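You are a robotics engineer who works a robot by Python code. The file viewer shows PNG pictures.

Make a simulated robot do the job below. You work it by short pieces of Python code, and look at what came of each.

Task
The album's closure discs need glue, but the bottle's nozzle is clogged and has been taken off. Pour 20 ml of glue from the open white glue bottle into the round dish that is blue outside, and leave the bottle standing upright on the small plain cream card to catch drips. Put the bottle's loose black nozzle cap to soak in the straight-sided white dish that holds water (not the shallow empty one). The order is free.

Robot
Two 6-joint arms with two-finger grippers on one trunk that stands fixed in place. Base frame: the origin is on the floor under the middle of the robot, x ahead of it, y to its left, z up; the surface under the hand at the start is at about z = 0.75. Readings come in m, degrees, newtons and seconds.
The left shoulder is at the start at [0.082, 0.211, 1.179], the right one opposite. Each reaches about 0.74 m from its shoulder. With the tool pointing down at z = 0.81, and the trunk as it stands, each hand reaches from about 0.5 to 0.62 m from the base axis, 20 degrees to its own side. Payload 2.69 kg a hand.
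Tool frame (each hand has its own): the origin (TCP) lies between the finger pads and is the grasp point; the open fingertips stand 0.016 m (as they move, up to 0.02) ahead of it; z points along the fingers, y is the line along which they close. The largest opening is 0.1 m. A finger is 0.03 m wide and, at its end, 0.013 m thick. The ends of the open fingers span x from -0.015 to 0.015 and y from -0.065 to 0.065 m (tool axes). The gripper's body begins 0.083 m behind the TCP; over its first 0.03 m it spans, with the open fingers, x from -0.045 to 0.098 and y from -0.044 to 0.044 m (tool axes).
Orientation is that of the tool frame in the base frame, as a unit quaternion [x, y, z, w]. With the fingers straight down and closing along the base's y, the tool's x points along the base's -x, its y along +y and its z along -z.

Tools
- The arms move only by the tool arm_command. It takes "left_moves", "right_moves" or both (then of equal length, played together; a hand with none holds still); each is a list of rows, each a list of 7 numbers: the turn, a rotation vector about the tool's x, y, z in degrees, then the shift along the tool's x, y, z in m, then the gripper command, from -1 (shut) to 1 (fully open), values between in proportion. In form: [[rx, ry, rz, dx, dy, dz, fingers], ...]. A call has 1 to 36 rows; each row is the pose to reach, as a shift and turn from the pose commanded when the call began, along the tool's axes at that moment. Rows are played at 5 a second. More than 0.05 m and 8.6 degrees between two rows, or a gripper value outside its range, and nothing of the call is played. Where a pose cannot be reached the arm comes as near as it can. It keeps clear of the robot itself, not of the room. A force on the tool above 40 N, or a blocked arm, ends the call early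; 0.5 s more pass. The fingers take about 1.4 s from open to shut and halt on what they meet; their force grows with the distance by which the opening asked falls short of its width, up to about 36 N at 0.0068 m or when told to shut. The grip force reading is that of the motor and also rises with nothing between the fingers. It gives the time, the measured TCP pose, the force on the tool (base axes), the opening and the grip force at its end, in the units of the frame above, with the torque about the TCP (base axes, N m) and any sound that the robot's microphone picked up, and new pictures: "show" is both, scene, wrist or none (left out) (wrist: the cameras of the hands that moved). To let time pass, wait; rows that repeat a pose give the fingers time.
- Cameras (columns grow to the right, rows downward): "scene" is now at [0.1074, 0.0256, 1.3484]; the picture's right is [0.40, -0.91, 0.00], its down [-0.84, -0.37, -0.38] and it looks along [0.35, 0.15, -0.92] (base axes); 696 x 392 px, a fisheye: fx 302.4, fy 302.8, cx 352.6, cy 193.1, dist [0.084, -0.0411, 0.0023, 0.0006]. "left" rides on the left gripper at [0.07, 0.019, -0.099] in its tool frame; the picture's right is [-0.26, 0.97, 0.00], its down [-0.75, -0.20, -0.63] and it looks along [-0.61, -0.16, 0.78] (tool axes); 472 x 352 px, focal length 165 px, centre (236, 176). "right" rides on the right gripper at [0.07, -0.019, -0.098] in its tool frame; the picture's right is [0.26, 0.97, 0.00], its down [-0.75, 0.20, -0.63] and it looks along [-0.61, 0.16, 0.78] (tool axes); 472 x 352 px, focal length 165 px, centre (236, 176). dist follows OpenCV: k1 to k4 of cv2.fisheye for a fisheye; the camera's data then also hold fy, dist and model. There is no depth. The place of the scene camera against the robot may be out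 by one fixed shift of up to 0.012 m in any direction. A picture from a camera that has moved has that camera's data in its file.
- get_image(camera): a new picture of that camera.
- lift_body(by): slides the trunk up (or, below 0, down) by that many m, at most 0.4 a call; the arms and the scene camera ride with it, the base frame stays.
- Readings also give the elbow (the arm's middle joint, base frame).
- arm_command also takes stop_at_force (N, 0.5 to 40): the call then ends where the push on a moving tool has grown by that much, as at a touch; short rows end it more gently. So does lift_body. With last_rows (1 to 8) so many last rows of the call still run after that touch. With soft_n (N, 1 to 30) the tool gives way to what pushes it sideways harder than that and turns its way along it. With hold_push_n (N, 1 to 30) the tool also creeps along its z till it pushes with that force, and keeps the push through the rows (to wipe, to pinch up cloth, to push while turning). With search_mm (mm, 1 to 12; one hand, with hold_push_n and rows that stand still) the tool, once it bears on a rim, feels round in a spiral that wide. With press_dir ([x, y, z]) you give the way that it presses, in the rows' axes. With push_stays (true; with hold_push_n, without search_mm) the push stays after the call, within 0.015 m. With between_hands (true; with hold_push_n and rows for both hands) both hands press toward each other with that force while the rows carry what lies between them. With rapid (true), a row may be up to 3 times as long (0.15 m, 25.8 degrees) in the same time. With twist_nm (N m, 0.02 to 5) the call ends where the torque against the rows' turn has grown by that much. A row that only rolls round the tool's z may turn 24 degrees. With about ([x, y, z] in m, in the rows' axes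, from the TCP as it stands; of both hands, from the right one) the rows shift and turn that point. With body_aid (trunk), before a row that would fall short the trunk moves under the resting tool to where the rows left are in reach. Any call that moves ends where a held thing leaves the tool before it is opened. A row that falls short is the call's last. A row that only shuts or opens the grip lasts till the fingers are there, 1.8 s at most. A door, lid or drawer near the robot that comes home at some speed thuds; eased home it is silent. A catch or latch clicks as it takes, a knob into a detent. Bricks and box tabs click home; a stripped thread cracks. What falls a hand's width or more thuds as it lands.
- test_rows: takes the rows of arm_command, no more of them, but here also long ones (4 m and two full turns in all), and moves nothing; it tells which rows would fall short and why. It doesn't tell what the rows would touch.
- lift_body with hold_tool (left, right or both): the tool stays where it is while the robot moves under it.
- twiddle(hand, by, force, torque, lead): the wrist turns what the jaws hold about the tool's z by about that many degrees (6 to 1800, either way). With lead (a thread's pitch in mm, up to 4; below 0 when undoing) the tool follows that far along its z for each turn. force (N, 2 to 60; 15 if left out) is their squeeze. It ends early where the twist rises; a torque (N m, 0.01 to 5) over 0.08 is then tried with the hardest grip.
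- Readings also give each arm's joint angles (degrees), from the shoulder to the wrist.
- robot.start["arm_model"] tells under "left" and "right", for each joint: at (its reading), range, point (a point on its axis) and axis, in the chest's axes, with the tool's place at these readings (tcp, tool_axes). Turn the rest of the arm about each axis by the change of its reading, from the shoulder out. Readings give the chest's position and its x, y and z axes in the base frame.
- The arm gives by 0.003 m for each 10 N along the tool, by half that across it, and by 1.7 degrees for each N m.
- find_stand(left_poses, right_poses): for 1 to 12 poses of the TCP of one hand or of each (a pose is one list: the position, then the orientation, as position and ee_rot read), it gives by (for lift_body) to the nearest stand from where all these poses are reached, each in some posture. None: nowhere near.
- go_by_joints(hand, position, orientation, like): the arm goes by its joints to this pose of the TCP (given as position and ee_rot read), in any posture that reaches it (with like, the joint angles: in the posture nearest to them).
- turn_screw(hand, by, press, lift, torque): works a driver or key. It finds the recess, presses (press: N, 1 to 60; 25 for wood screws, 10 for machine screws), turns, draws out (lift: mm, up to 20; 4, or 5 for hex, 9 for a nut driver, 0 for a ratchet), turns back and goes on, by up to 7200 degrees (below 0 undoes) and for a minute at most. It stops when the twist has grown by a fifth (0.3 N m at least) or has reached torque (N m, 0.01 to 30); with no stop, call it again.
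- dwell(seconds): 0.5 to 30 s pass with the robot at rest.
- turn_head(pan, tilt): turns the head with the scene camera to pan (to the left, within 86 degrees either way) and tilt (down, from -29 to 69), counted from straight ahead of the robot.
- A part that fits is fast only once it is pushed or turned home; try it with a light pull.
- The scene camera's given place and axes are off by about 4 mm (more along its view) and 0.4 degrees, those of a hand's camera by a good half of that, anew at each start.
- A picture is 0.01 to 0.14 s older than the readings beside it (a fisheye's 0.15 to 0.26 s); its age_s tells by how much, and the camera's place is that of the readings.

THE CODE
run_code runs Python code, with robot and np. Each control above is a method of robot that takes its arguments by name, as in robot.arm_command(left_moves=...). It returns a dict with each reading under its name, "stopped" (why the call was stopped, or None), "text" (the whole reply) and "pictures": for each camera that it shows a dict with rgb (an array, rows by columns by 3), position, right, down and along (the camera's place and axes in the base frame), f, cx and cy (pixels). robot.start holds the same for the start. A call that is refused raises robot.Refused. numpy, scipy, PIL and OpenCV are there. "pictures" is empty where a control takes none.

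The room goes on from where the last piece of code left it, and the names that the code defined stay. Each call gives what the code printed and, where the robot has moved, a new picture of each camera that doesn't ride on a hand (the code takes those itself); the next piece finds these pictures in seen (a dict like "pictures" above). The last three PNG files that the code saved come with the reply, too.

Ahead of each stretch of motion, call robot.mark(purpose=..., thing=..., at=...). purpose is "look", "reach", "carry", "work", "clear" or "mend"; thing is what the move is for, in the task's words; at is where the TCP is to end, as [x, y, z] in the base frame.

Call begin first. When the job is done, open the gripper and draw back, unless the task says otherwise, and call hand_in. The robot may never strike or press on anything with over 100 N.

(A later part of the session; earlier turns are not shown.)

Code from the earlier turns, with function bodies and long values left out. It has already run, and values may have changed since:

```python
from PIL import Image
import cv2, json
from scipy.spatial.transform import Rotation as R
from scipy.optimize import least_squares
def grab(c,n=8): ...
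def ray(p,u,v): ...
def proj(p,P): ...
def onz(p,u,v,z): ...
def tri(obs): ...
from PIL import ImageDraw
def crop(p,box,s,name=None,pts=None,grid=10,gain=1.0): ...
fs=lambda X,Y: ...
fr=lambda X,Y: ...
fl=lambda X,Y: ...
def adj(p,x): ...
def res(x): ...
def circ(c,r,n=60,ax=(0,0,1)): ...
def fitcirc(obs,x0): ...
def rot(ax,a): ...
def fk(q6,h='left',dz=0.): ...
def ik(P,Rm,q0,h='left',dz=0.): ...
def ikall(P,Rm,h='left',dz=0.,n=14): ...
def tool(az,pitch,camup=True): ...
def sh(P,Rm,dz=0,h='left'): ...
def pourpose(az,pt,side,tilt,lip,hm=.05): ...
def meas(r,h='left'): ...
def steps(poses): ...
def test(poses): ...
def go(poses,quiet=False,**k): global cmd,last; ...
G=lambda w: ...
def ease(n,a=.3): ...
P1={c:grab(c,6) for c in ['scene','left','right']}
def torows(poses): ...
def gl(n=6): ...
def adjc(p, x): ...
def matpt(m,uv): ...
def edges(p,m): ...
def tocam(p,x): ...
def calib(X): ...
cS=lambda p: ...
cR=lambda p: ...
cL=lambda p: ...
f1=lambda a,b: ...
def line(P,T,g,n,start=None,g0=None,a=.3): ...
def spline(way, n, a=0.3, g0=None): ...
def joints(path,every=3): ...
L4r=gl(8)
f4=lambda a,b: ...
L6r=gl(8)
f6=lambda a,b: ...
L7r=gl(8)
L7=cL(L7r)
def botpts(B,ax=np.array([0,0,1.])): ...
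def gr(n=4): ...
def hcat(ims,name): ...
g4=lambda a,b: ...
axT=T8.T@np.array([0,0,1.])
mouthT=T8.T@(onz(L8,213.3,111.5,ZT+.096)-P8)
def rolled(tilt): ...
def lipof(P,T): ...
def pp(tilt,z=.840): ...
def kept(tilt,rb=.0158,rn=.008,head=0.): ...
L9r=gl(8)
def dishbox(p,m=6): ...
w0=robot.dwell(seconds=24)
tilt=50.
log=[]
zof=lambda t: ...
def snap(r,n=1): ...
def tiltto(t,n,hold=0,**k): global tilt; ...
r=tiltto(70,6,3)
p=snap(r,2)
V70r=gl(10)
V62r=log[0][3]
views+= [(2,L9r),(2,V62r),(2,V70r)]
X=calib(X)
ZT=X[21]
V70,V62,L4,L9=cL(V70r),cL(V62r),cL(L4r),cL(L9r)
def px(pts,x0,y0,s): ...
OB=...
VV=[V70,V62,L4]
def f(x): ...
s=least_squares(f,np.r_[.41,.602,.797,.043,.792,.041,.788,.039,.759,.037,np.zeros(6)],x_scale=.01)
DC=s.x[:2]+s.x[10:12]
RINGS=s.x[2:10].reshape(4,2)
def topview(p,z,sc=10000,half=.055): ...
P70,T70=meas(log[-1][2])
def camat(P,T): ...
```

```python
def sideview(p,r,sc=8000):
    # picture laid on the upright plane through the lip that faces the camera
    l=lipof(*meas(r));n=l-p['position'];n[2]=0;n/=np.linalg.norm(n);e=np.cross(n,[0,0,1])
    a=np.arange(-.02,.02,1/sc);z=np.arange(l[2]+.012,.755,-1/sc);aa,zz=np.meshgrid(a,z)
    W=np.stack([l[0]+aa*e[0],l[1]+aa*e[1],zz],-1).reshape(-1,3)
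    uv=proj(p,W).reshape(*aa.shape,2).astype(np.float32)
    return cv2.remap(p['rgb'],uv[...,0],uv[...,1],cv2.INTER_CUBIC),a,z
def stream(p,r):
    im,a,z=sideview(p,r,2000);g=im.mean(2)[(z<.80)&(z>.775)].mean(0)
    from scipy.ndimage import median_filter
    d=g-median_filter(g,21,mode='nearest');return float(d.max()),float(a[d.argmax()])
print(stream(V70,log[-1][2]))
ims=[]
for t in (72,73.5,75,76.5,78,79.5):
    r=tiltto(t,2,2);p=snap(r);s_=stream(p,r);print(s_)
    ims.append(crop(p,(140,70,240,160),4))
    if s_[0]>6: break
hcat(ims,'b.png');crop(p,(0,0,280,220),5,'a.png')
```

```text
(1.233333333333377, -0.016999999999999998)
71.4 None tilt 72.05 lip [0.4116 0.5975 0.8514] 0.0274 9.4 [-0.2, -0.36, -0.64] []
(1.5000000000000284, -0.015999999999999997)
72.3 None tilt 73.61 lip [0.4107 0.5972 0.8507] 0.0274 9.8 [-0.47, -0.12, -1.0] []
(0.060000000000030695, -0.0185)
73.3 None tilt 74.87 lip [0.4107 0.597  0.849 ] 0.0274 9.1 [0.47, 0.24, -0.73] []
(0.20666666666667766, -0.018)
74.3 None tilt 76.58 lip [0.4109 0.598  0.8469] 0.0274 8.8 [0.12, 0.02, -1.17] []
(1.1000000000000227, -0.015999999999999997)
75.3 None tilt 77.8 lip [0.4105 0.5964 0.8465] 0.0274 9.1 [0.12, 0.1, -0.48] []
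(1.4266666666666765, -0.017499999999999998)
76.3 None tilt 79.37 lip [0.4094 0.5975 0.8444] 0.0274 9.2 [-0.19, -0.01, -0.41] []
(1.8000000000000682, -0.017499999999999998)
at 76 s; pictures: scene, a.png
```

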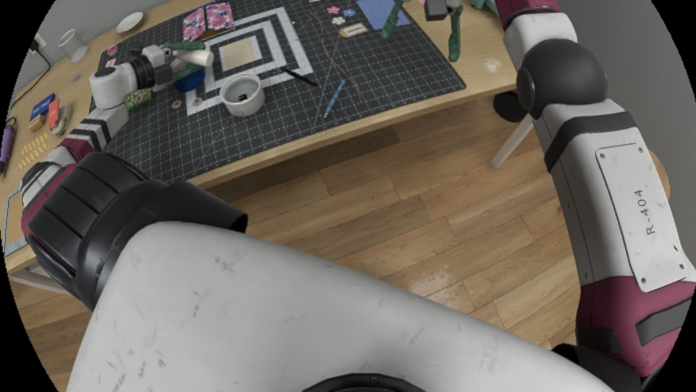

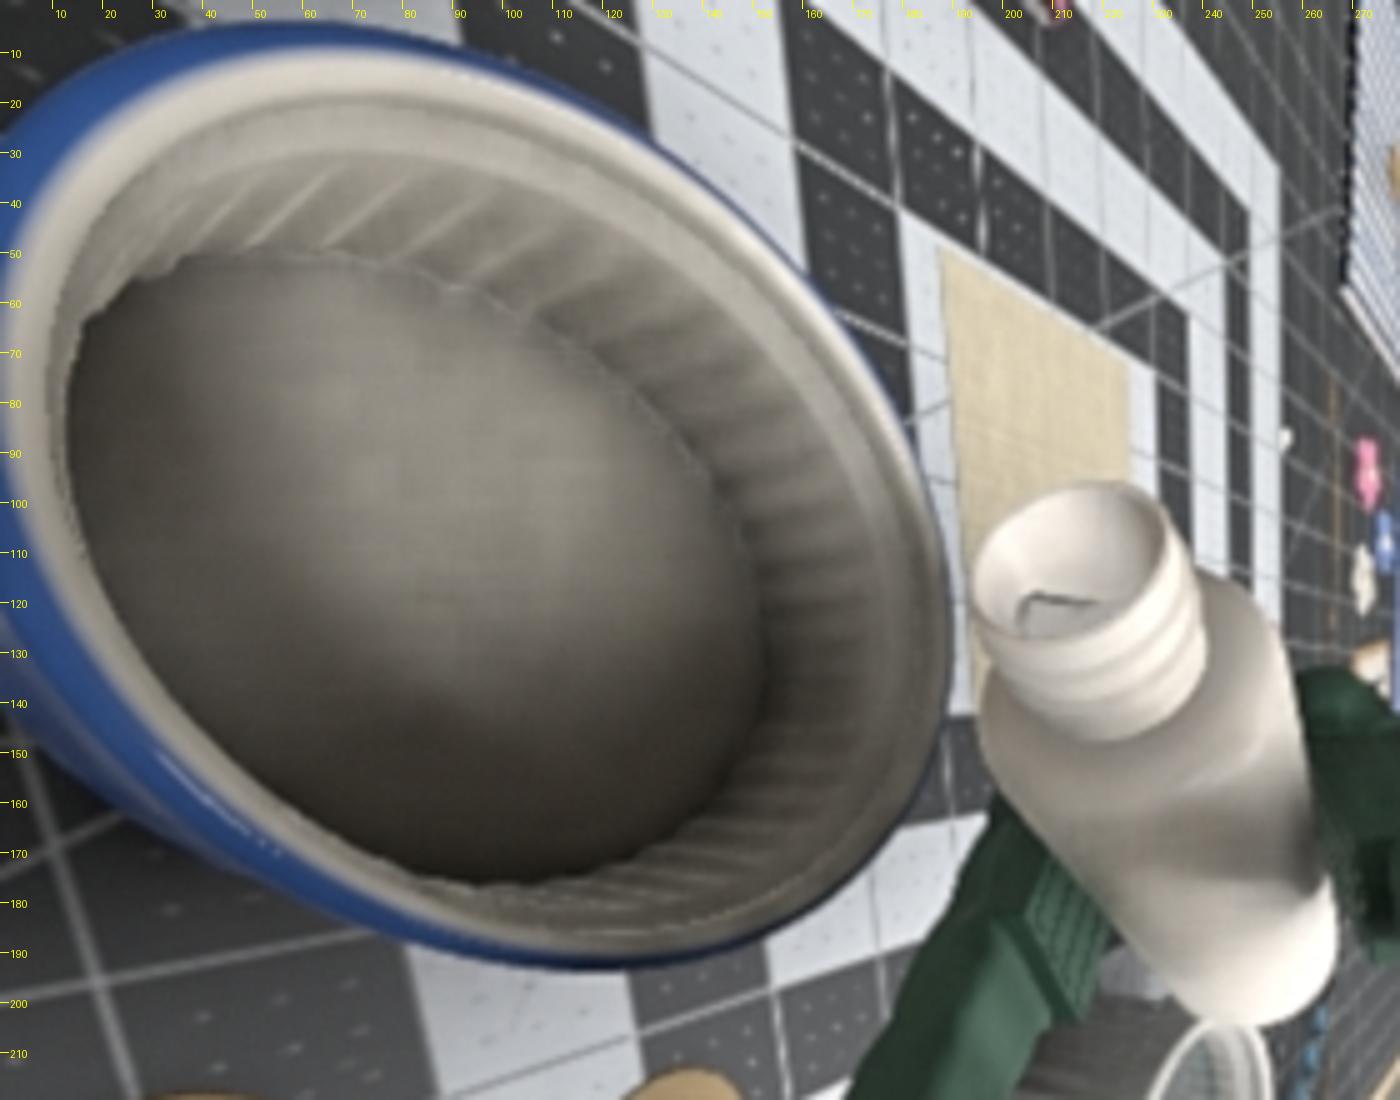

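```python
p=snap(r,2);print(stream(p,r))
hcat([crop(l[3],(185,88,245,150),4) for l in log[-7:]],'b.png');crop(p,(0,0,280,220),5,'a.png')
```

```text
(1.833333333333286, -0.018)
at 79 s; pictures: b.png, a.png
```

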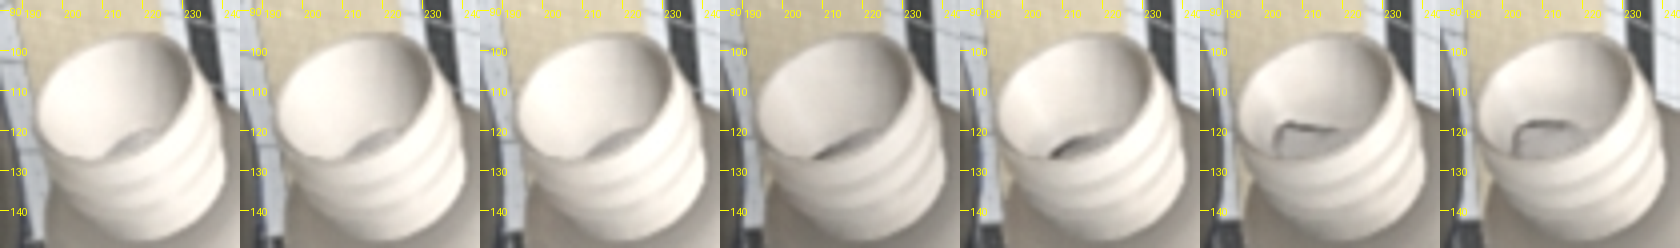

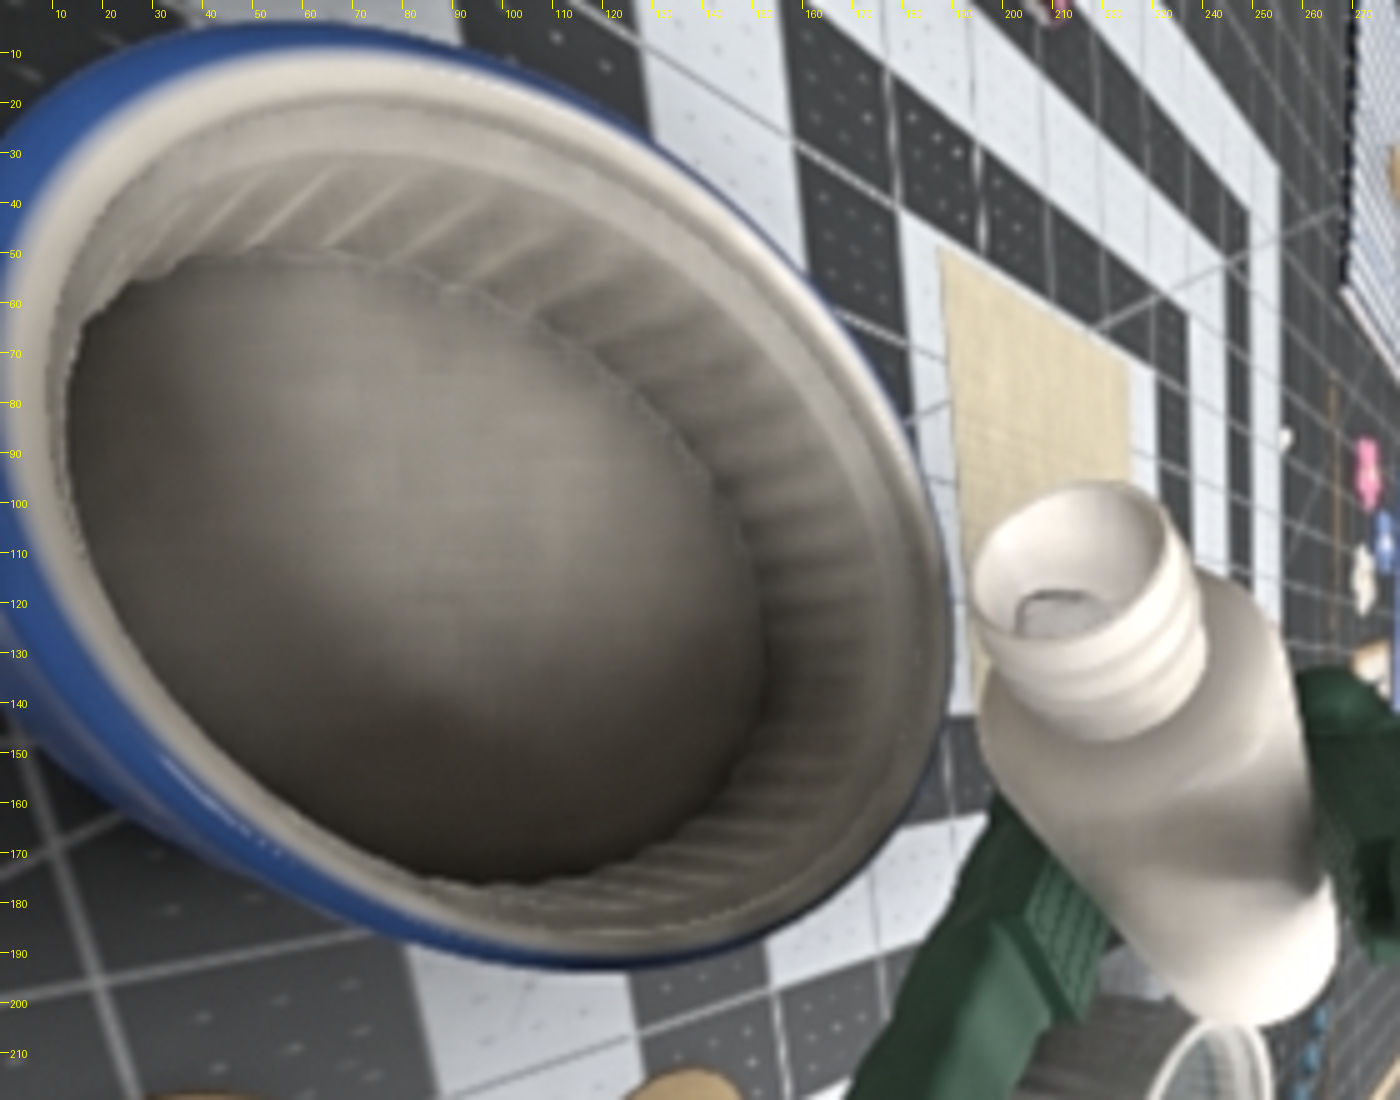

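```python
B79r=gl(12);rB79=r
for t in (81,82.5,84,85.5):
    r=tiltto(t,2,4);p=snap(r);s_=stream(p,r);print(s_)
    if s_[0]>6: break
hcat([crop(l[3],(175,88,245,150),5) for l in log[-4:]],'b.png');crop(p,(0,0,280,220),5,'a.png')
```

```text
83.4 None tilt 81.16 lip [0.4108 0.5987 0.8423] 0.0274 9.7 [-0.13, -0.23, -0.86] []
(3.066666666666606, -0.016499999999999997)
84.8 None tilt 82.37 lip [0.4104 0.5991 0.8411] 0.0274 9.4 [0.35, 0.27, -0.6] []
(3.0533333333333132, -0.014499999999999996)
86.2 None tilt 83.93 lip [0.4099 0.5974 0.84  ] 0.0274 8.9 [-0.29, 0.0, -0.39] []
(8.68666666666671, -0.006499999999999988)
at 86 s; pictures: scene, b.png, a.png
```

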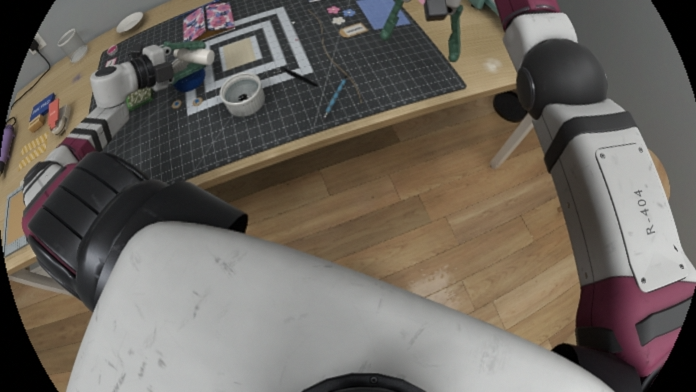

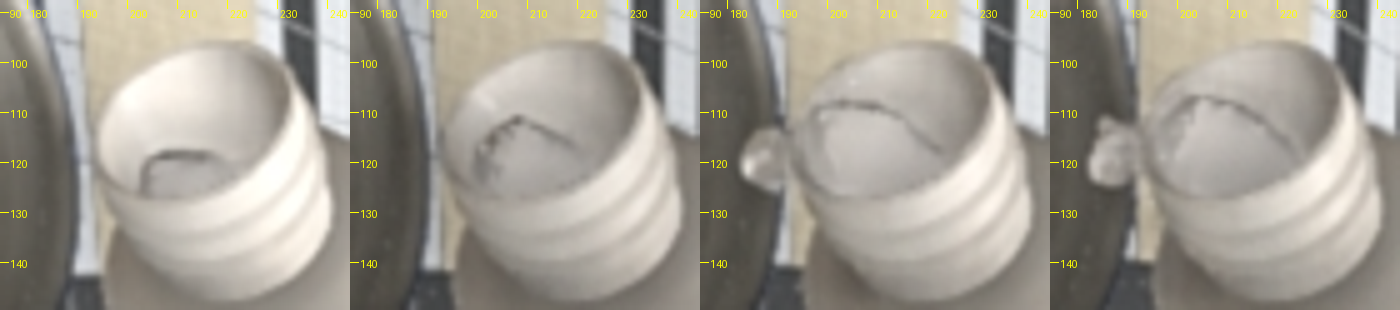

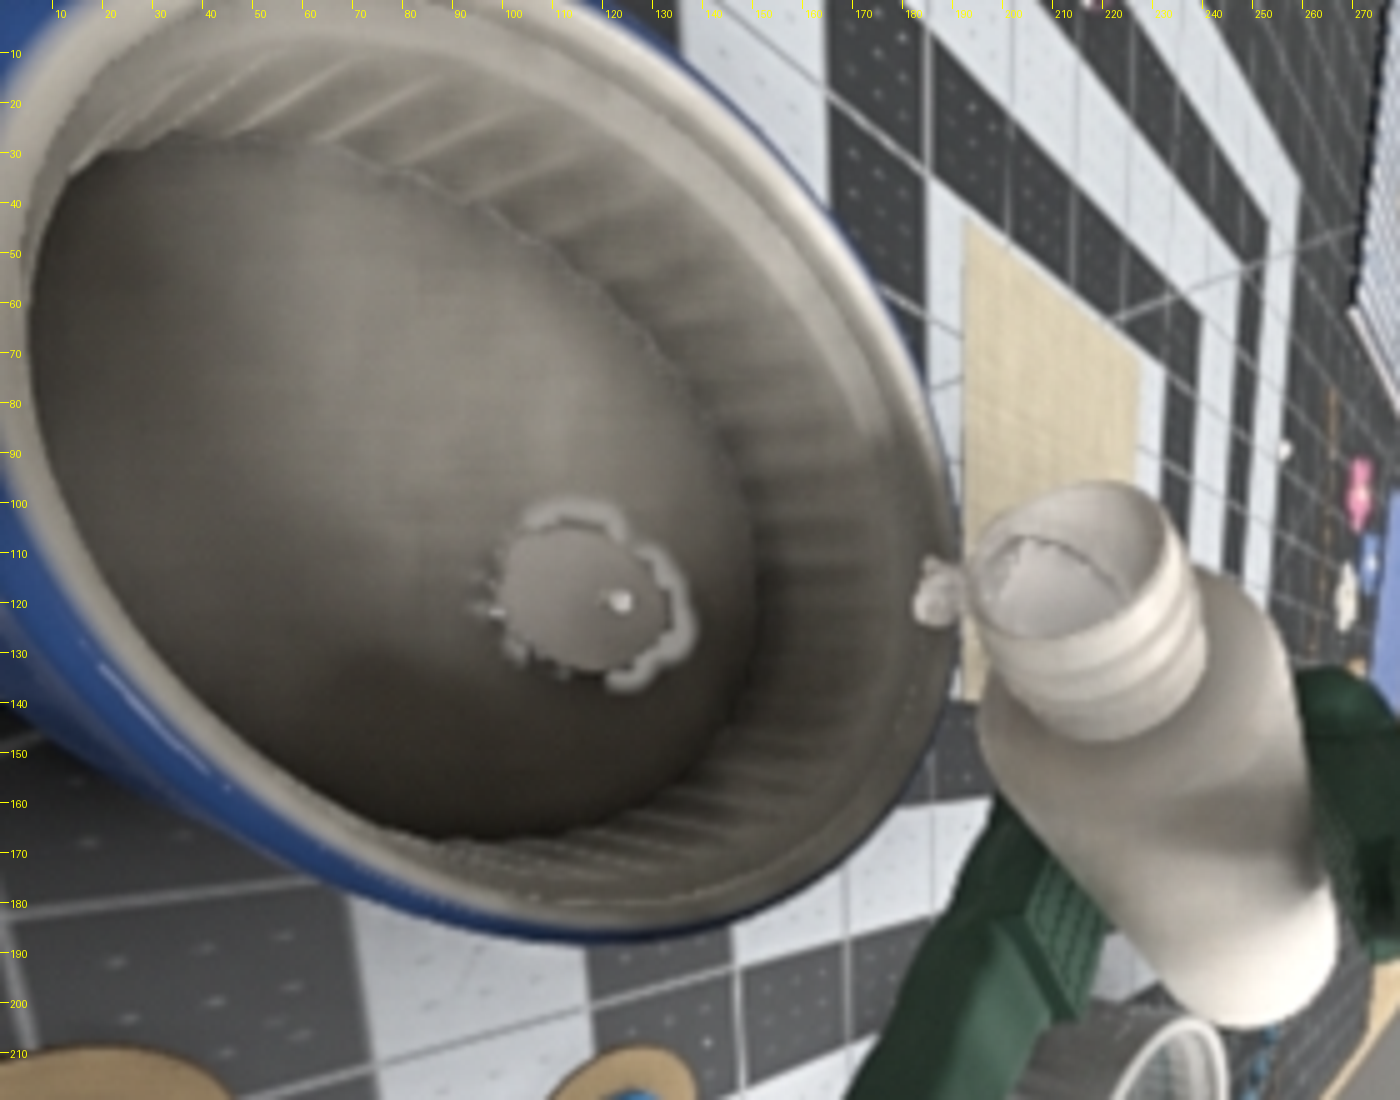

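```python
def tnow():
    r=robot.get_image(camera='left');return {k:v for k,v in r.items() if k!='pictures'}
p=snap(r)
for i in range(2):
    r=robot.dwell(seconds=1.0);p=snap(r);print(r['time_s'])
def sheet(ls,name):
    top=[topview(cL(l[3]),.760,4200,.045) for l in ls];nk=[crop(l[3],(170,88,245,150),5) for l in ls]
    o=Image.new('RGB',(380*len(ls),700))
    for i,(a,b) in enumerate(zip(top,nk)):
        o.paste(a.point(lambda v:min(255,int(v*1.4))),(380*i,0));o.paste(b,(380*i,385));ImageDraw.Draw(o).text((380*i+4,4),f't={ls[i][0]} tilt={ls[i][1]}',fill=(255,255,0))
    o.save(name)
sheet(log[-5:],'b.png');crop(p,(0,0,280,220),5,'a.png')
```

```text
89.9
91.0
at 91 s; pictures: scene, b.png, a.png
```

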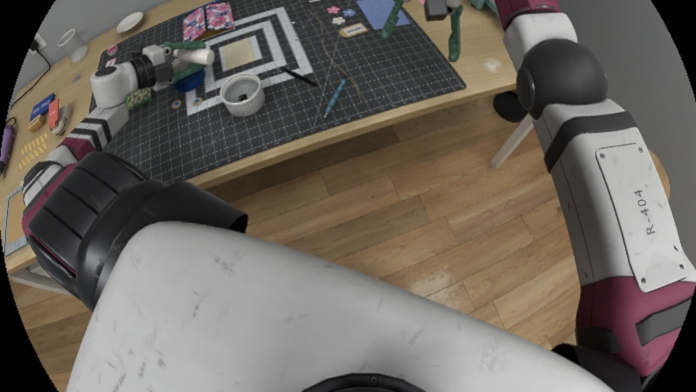

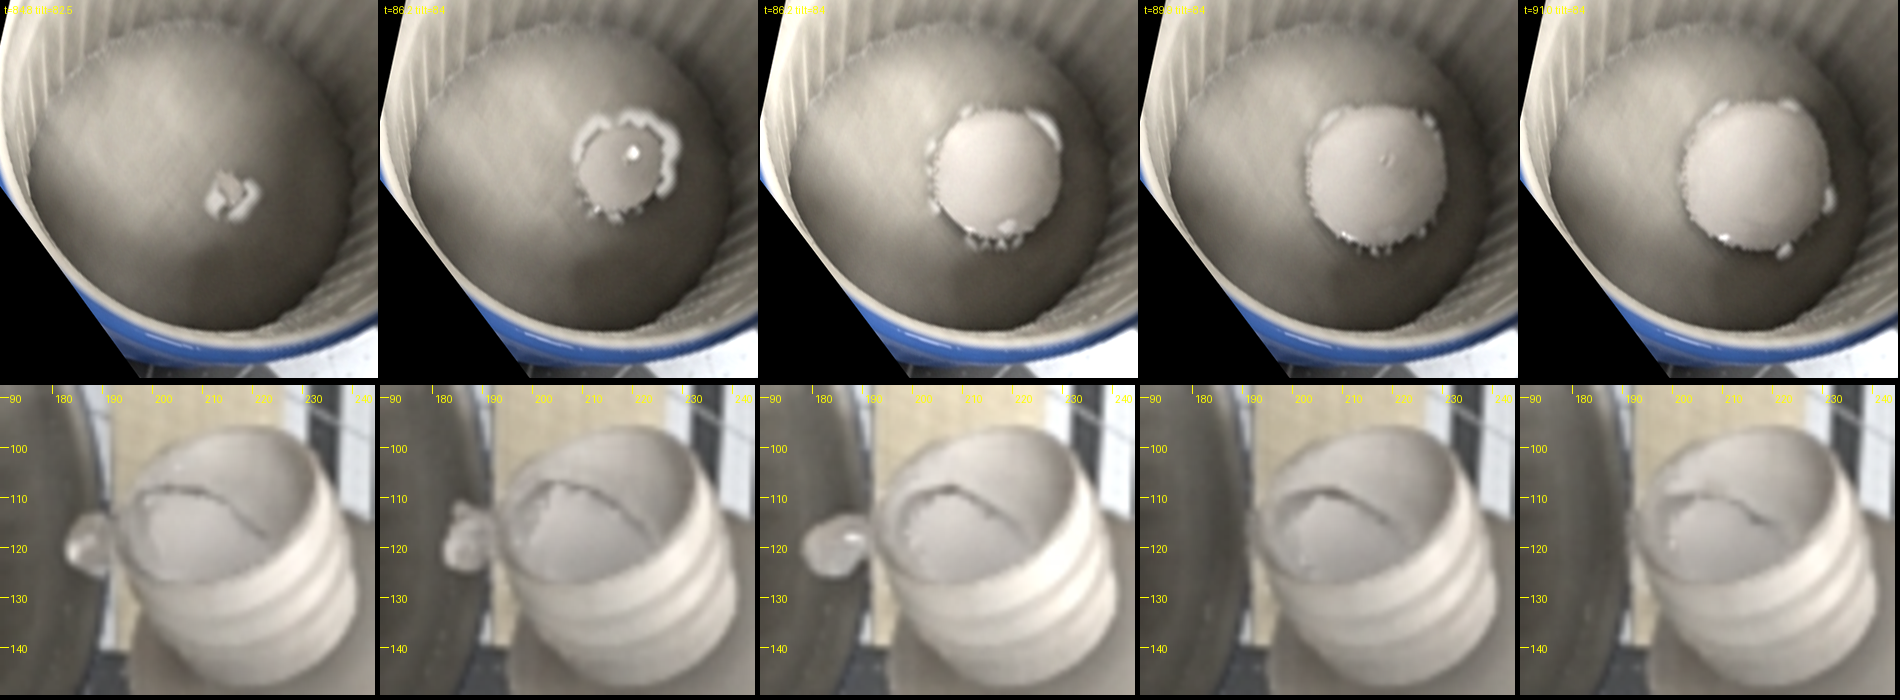

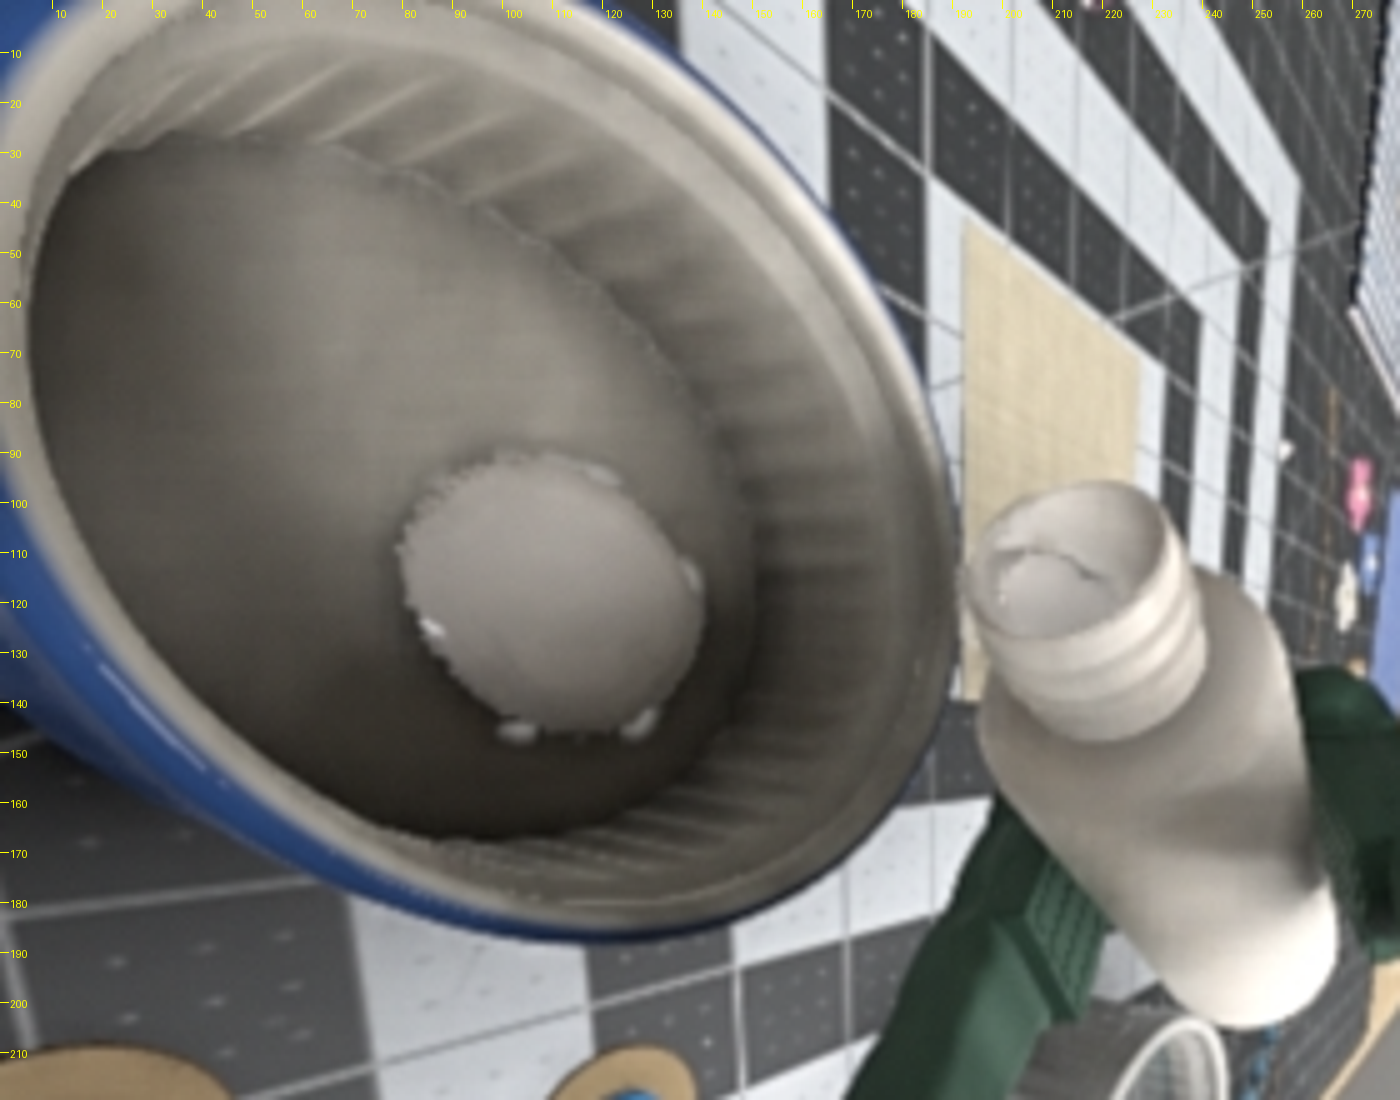

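```python
r=tnow();p84=snap(r,4);r84=r;print(r['time_s'])
L7=cL(L7r)
hcat([crop(L7,(180,85,280,215),8),crop(p84,(180,85,280,215),8)],'a.png')
hcat([crop(q,(188,92,238,132),12) for q in (B79r,log[-7][3],p84)],'b.png')
print([(l[0],l[1]) for l in log])
```

```text
Traceback (most recent call last):
  File "code34", line 2, in <module>
    r=tnow();p84=snap(r,4);r84=r;print(r['time_s'])
                 ~~~~^^^^^
  File "code27", line 7, in snap
    p=gl(n);log.append((r['time_s'],tilt,r,p));return cL(p)
                        ~^^^^^^^^^^
KeyError: 'time_s'
at 94 s; pictures: none, as the robot has not moved
```

```python
r=log[-1][2];p84=snap(r,4);r84=r
L7=cL(L7r)
hcat([crop(L7,(180,85,280,215),8),crop(p84,(180,85,280,215),8)],'a.png')
hcat([crop(q,(188,92,238,132),12) for q in (B79r,log[-7][3],p84)],'b.png')
print([(l[0],l[1]) for l in log])
```

```text
[(59.8, 62), (64.9, 70), (71.4, 72), (72.3, 73.5), (73.3, 75), (74.3, 76.5), (75.3, 78), (76.3, 79.5), (76.3, 79.5), (83.4, 81), (84.8, 82.5), (86.2, 84), (86.2, 84), (89.9, 84), (91.0, 84), (91.0, 84)]
at 96 s; pictures: a.png, b.png
```

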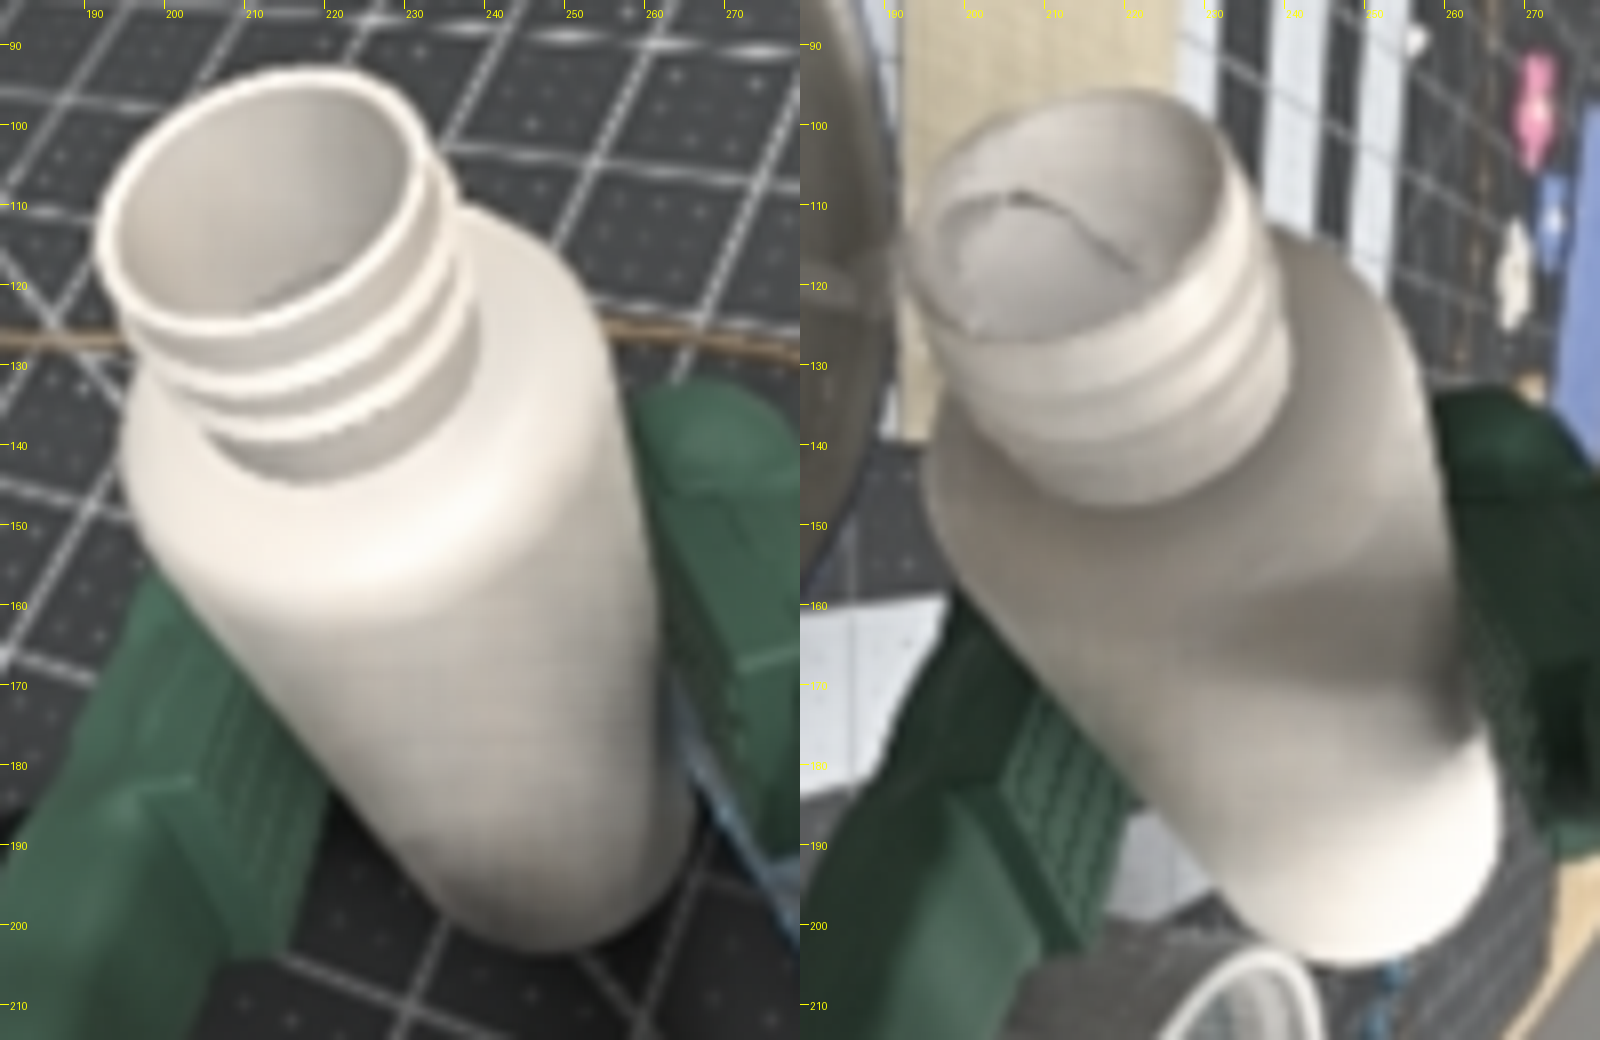

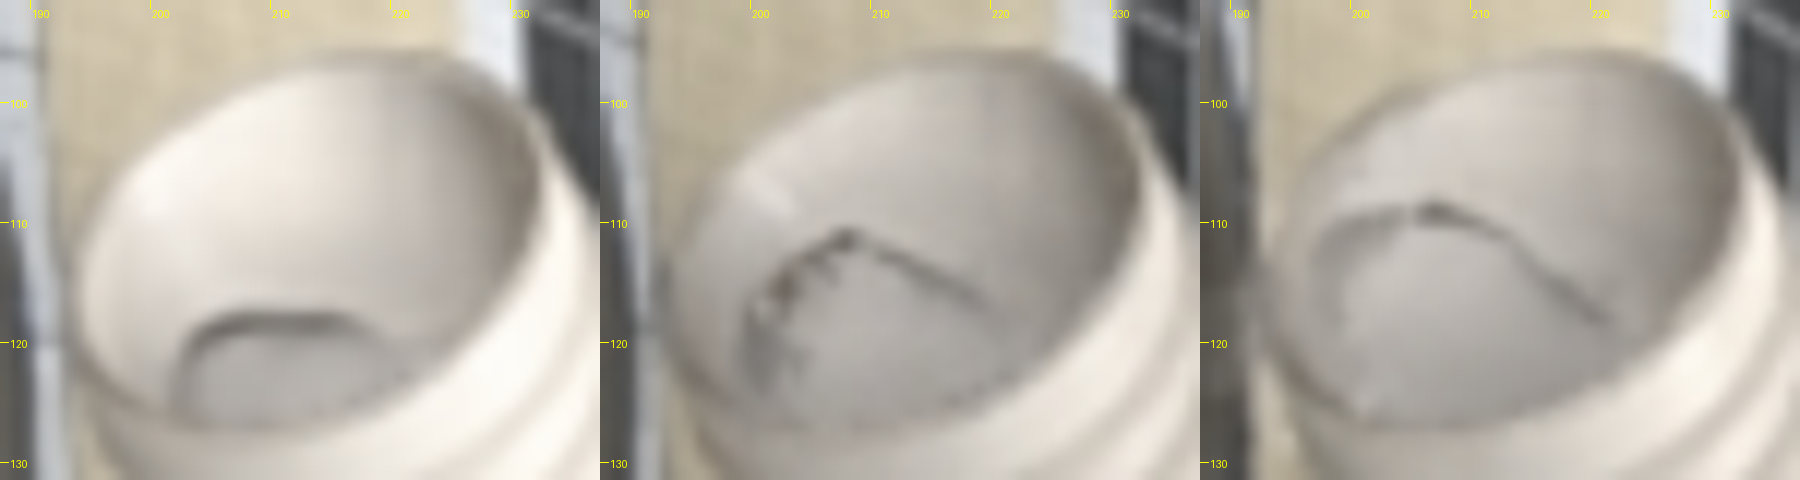

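```python
def axdist(p,q,B,ax):
    o,d=ray(p,*q);n=np.cross(d,ax);return abs((o-B)@n)/np.linalg.norm(n)
def planer(p,q,C,ax):
    o,d=ray(p,*q);return np.linalg.norm(o+d*((C-o)@ax)/(d@ax)-C)
m7=px([(96,245),(135,160),(215,92),(310,66),(385,88),(425,155),(390,250),(300,314),(210,335),(125,305)],180,85,8)
s7=px([(165,570),(270,712),(380,862),(625,410),(642,500)],180,85,8);b7=px([(480,940),(555,955),(630,932),(682,880)],180,85,8)
L6=cL(L6r);R1=cR(P1['right'])
m6=px([(228,548),(260,492),(325,467),(384,505),(350,562),(285,586)],170,0,6);m1=px([(732,725),(800,785),(950,730),(1024,600),(950,522),(820,580)],325,88,16)
s1=px([(450,140),(700,270),(850,340),(180,480),(330,590),(470,700)],325,88,16)
Z=np.array([0,0,1.])
def f(x):
    B=np.r_[x[:2],ZT];B2=np.r_[x[6:8],ZT]
    return [planer(L7,q,B+Z*x[2],Z)-x[3] for q in m7]+[axdist(L7,q,B,Z)-x[4] for q in s7]+[planer(L7,q,B+Z*.003,Z)-x[5] for q in b7]+\
     [planer(L6,q,B2+Z*x[2],Z)-x[3] for q in m6]+[planer(R1,q,B2+Z*x[2],Z)-x[3] for q in m1]+[axdist(R1,q,B2,Z)-x[4] for q in s1]+list(x[:2]-x[6:8])
s=least_squares(f,[.474,.254,.096,.0095,.0168,.0165,.474,.254],x_scale=.01);print(s.x.round(4),np.abs(s.fun).max());H,RM,RB,RB0=s.x[2:6]
m8=px([(103,272),(150,178),(240,108),(325,88),(395,115),(436,185),(400,275),(310,338),(215,355),(135,325)],180,85,8)
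s8=px([(165,595),(275,722),(400,872),(630,405),(648,510)],180,85,8);b8=px([(490,953),(555,969),(640,942),(690,880)],180,85,8)
P,T=meas(r84)
def f(x):
    M=P+T@x[:3];ax=T@R.from_rotvec([0,x[3],x[4]]).apply(axT)
    return [planer(p84,q,M,ax)-RM for q in m8]+[axdist(p84,q,M,ax)-RB for q in s8]+[planer(p84,q,M-ax*(H-.003),ax)-RB0 for q in b8]
s=least_squares(f,np.r_[mouthT,0,0],x_scale=.01);print(s.x.round(4),np.abs(s.fun).max())
mT=s.x[:3];aT=R.from_rotvec([0,s.x[3],s.x[4]]).apply(axT);print('tilt',np.degrees(np.arccos((T@aT)[2])))
def neck(p,r,pts,rn=.0082):
    P,T=meas(r);M=P+T@mT;ax=T@aT;out=[]
    dn=np.array([0,0,-1.])+ax*ax[2];dn/=np.linalg.norm(dn);lip=M+rn*dn
    for q in pts:
        o,d=ray(p,*q);oo=(o-M)-ax*((o-M)@ax);dd=d-ax*(d@ax)
        t=max(np.roots([dd@dd,2*oo@dd,oo@oo-rn**2]).real);W=o+t*d
        out.append((round(float((M-W)@ax*1000),1),round(float((W[2]-lip[2])*1000),1)))
    return out
print('79.5',neck(cL(B79r),rB79,px([(180,400),(190,350),(230,322),(290,320),(350,322),(410,355)],188,92,12)))
print('81',neck(cL(log[9][3]),log[9][2],px([(150,350),(185,285),(250,238),(320,268),(385,303)],188,92,12)))
print('84',neck(p84,r84,px([(115,260),(170,218),(235,210),(300,235),(350,280),(405,322)],188,92,12)))
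```

```text
[0.4731 0.2542 0.0958 0.0097 0.0171 0.0169 0.4743 0.2545] 0.0012112032277926121
[ 0.0488 -0.0006 -0.0248 -0.0132 -0.0075] 0.0005082271271690374
tilt 84.59694740920129
79.5 [(6.1, -1.1), (5.2, -0.7), (5.9, -0.1), (7.7, 1.0), (9.2, 2.5), (11.9, 3.7)]
81 [(6.8, -0.9), (6.7, -0.6), (7.1, 1.0), (10.1, 2.1), (13.0, 3.4)]
84 [(0.5, 0.0), (1.7, 0.2), (3.4, 1.2), (6.1, 2.3), (9.2, 2.8), (12.2, 3.8)]
at 96 s; pictures: none, as the robot has not moved
```

```python
from scipy.ndimage import gaussian_filter,label,binary_fill_holes
def area(p,z=.760):
    im=np.array(topview(p,z,4000,.045)).astype(float)+1
    c=gaussian_filter(im[...,2],2)/gaussian_filter(im[...,1],2)
    a=np.arange(im.shape[0])/4000-.045;xx,yy=np.meshgrid(a,a)
    m=(c>.945)&(np.hypot(xx,yy)<.040);lb,n=label(m)
    if n==0:return 0.,c,m
    m=binary_fill_holes(lb==np.argmax(np.bincount(lb.ravel())[1:])+1)
    return round(m.sum()/1600,2),c,m
p=snap(r84,3);print([area(cL(l[3]))[0] for l in log[-6:]])
n0=len(log)-1
r=tiltto(87.5,7,3);p=snap(r);print(area(p)[0])
for d in (2,4,8):
    r=robot.dwell(seconds=d);p=snap(r,2);print(r['time_s'],r['left_mean force'],area(p)[0])
sheet(log[n0:],'b.png');crop(p,(0,0,280,220),5,'a.png')
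hcat([Image.fromarray(((area(cL(l[3]))[1]-.85)*1500).clip(0,255).astype(np.uint8)) for l in log[n0:]],'c.png')
```

```text
[np.float64(3.44), np.float64(5.13), np.float64(5.63), np.float64(6.08), np.float64(8.49), np.float64(9.63)]
101.3 None tilt 87.33 lip [0.4109 0.5973 0.8377] 0.0274 9.1 [-0.12, -0.06, -1.12] []
11.09
103.4 [0.01, 0.01, -0.41] 12.19
107.5 [-0.05, 0.16, -0.46] 14.52
115.7 [-0.06, -0.06, -0.4] 17.28
at 116 s; pictures: scene, b.png, a.png, c.png
```

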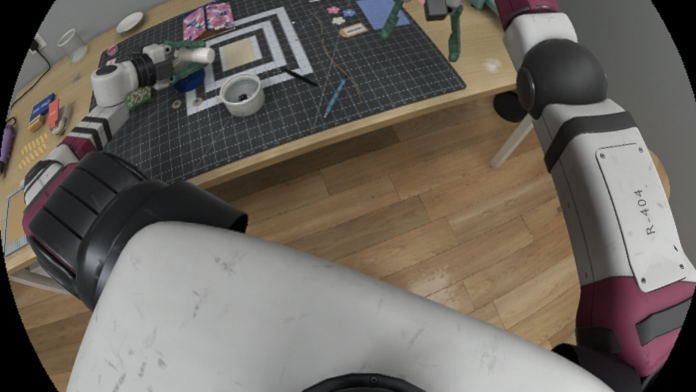

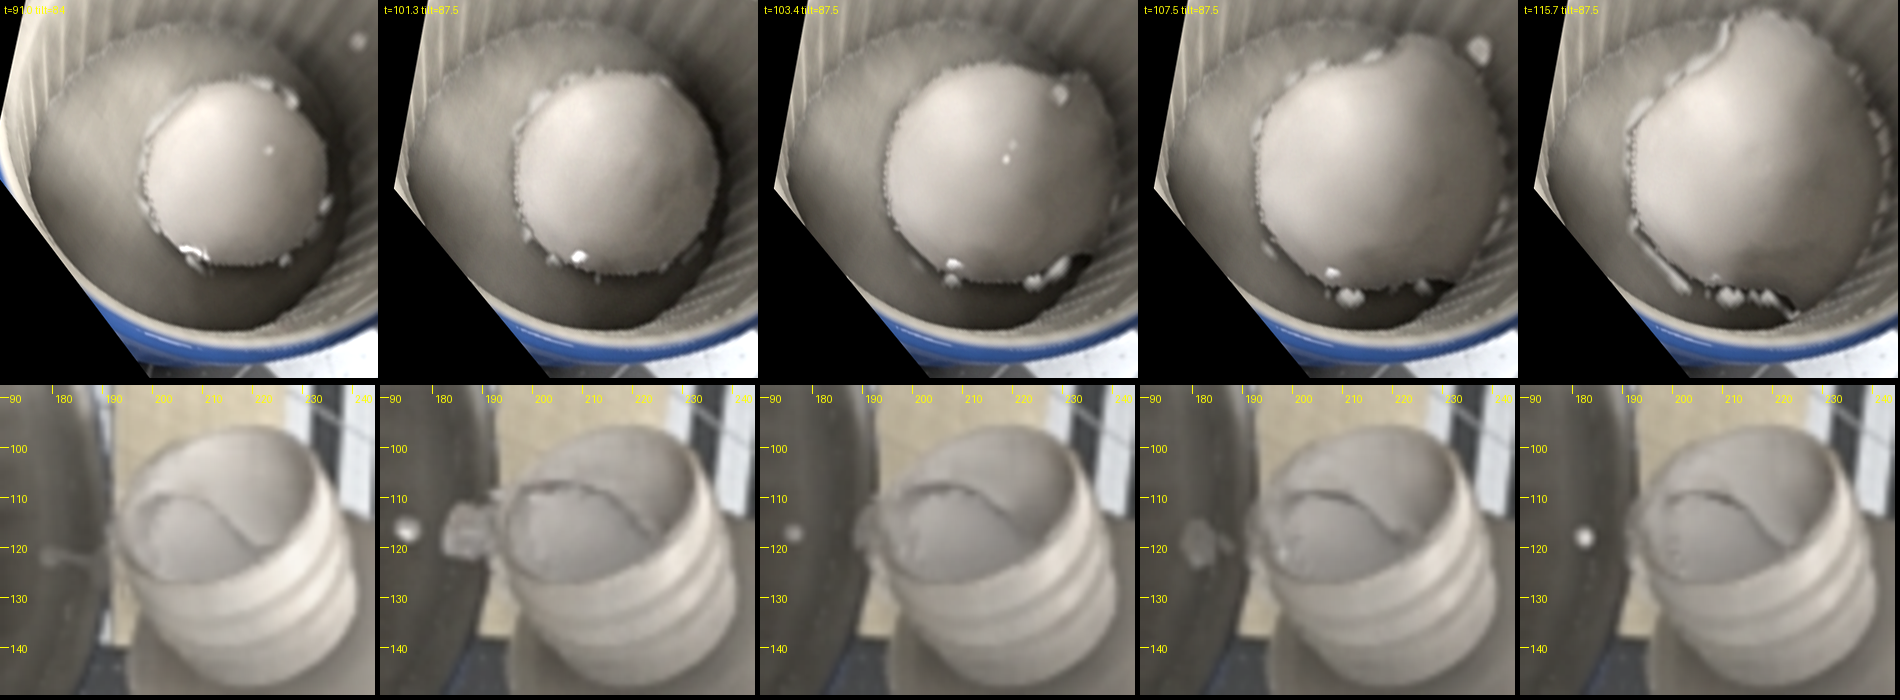

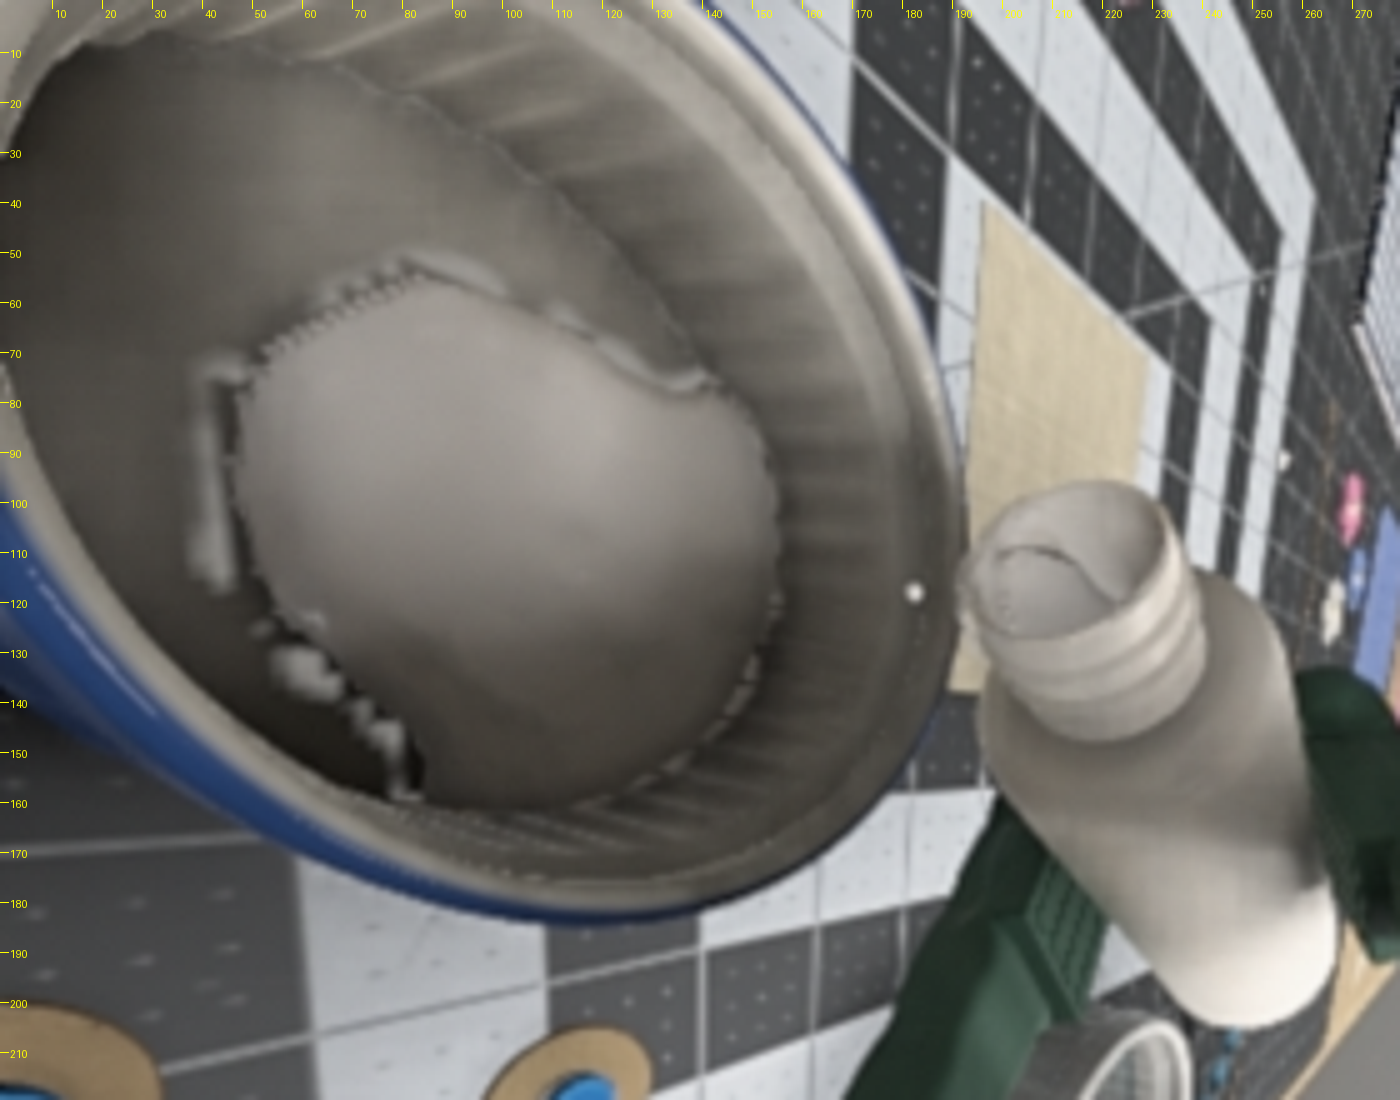

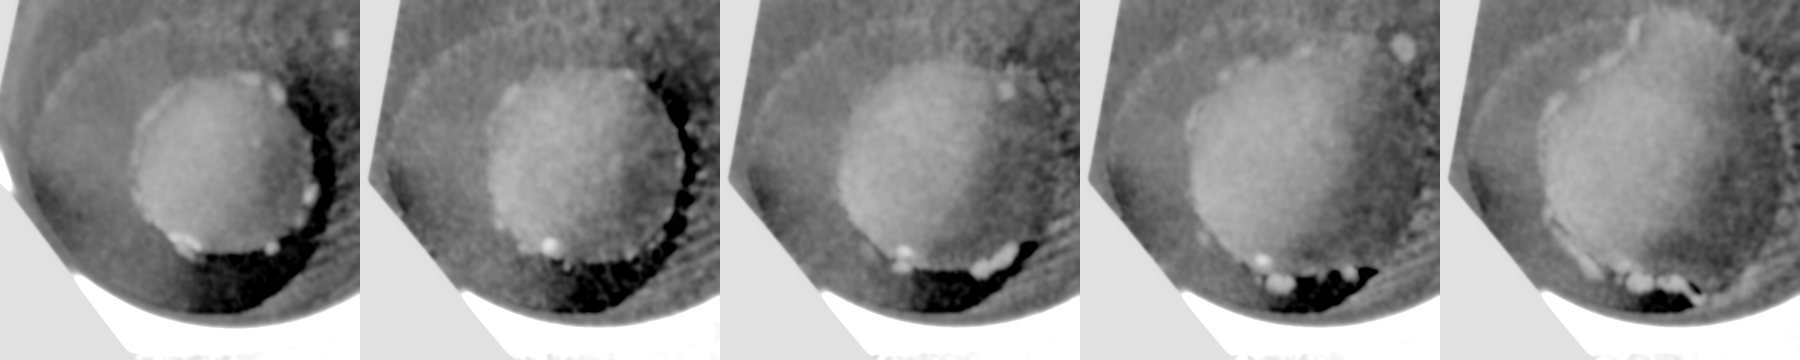

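```python
p=snap(r,6)
def unwrap(p,rr=.0388,a0=60,a1=-140,z0=.750,z1=.795,sa=7,sz=10000):
    a=np.radians(np.arange(a0,a1,-1/sa));z=np.arange(z1,z0,-1/sz);aa,zz=np.meshgrid(a,z)
    W=np.stack([DC[0]+rr*np.cos(aa),DC[1]+rr*np.sin(aa),zz],-1).reshape(-1,3)
    uv=proj(p,W).reshape(*aa.shape,2).astype(np.float32)
    return cv2.remap(p['rgbf'].astype(np.float32),uv[...,0],uv[...,1],cv2.INTER_CUBIC),np.degrees(a),z
def unwim(p,**k):
    im,a,z=unwrap(p,**k);m=gaussian_filter(im.mean((0,2)),40)[None,:,None]
    o=Image.fromarray((128+(im/m-1)*330).clip(0,255).astype(np.uint8));d=ImageDraw.Draw(o)
    for zz in np.arange(.750,.80,.005):
        y=(z[0]-zz)/(z[0]-z[1])
        for x in range(0,o.width,70): d.line([(x,y),(x+3,y)],fill=(255,0,0))
        d.text((5,y-10),f'{zz:.3f}',fill=(255,255,0))
    return o
def vcat(ims,name):
    o=Image.new('RGB',(max(i.width for i in ims),sum(i.height+4 for i in ims)));y=0
    for i in ims:o.paste(i,(0,y));y+=i.height+4
    o.save(name)
vcat([unwim(q,z1=.78) for q in (cL(B79r),p84,cL(log[n0+1][3]),p)],'a.png')
topview(p,.763,10000,.05).point(lambda v:min(255,int(v*1.5))).save('b.png')
```

```text
at 116 s; pictures: a.png, b.png
```

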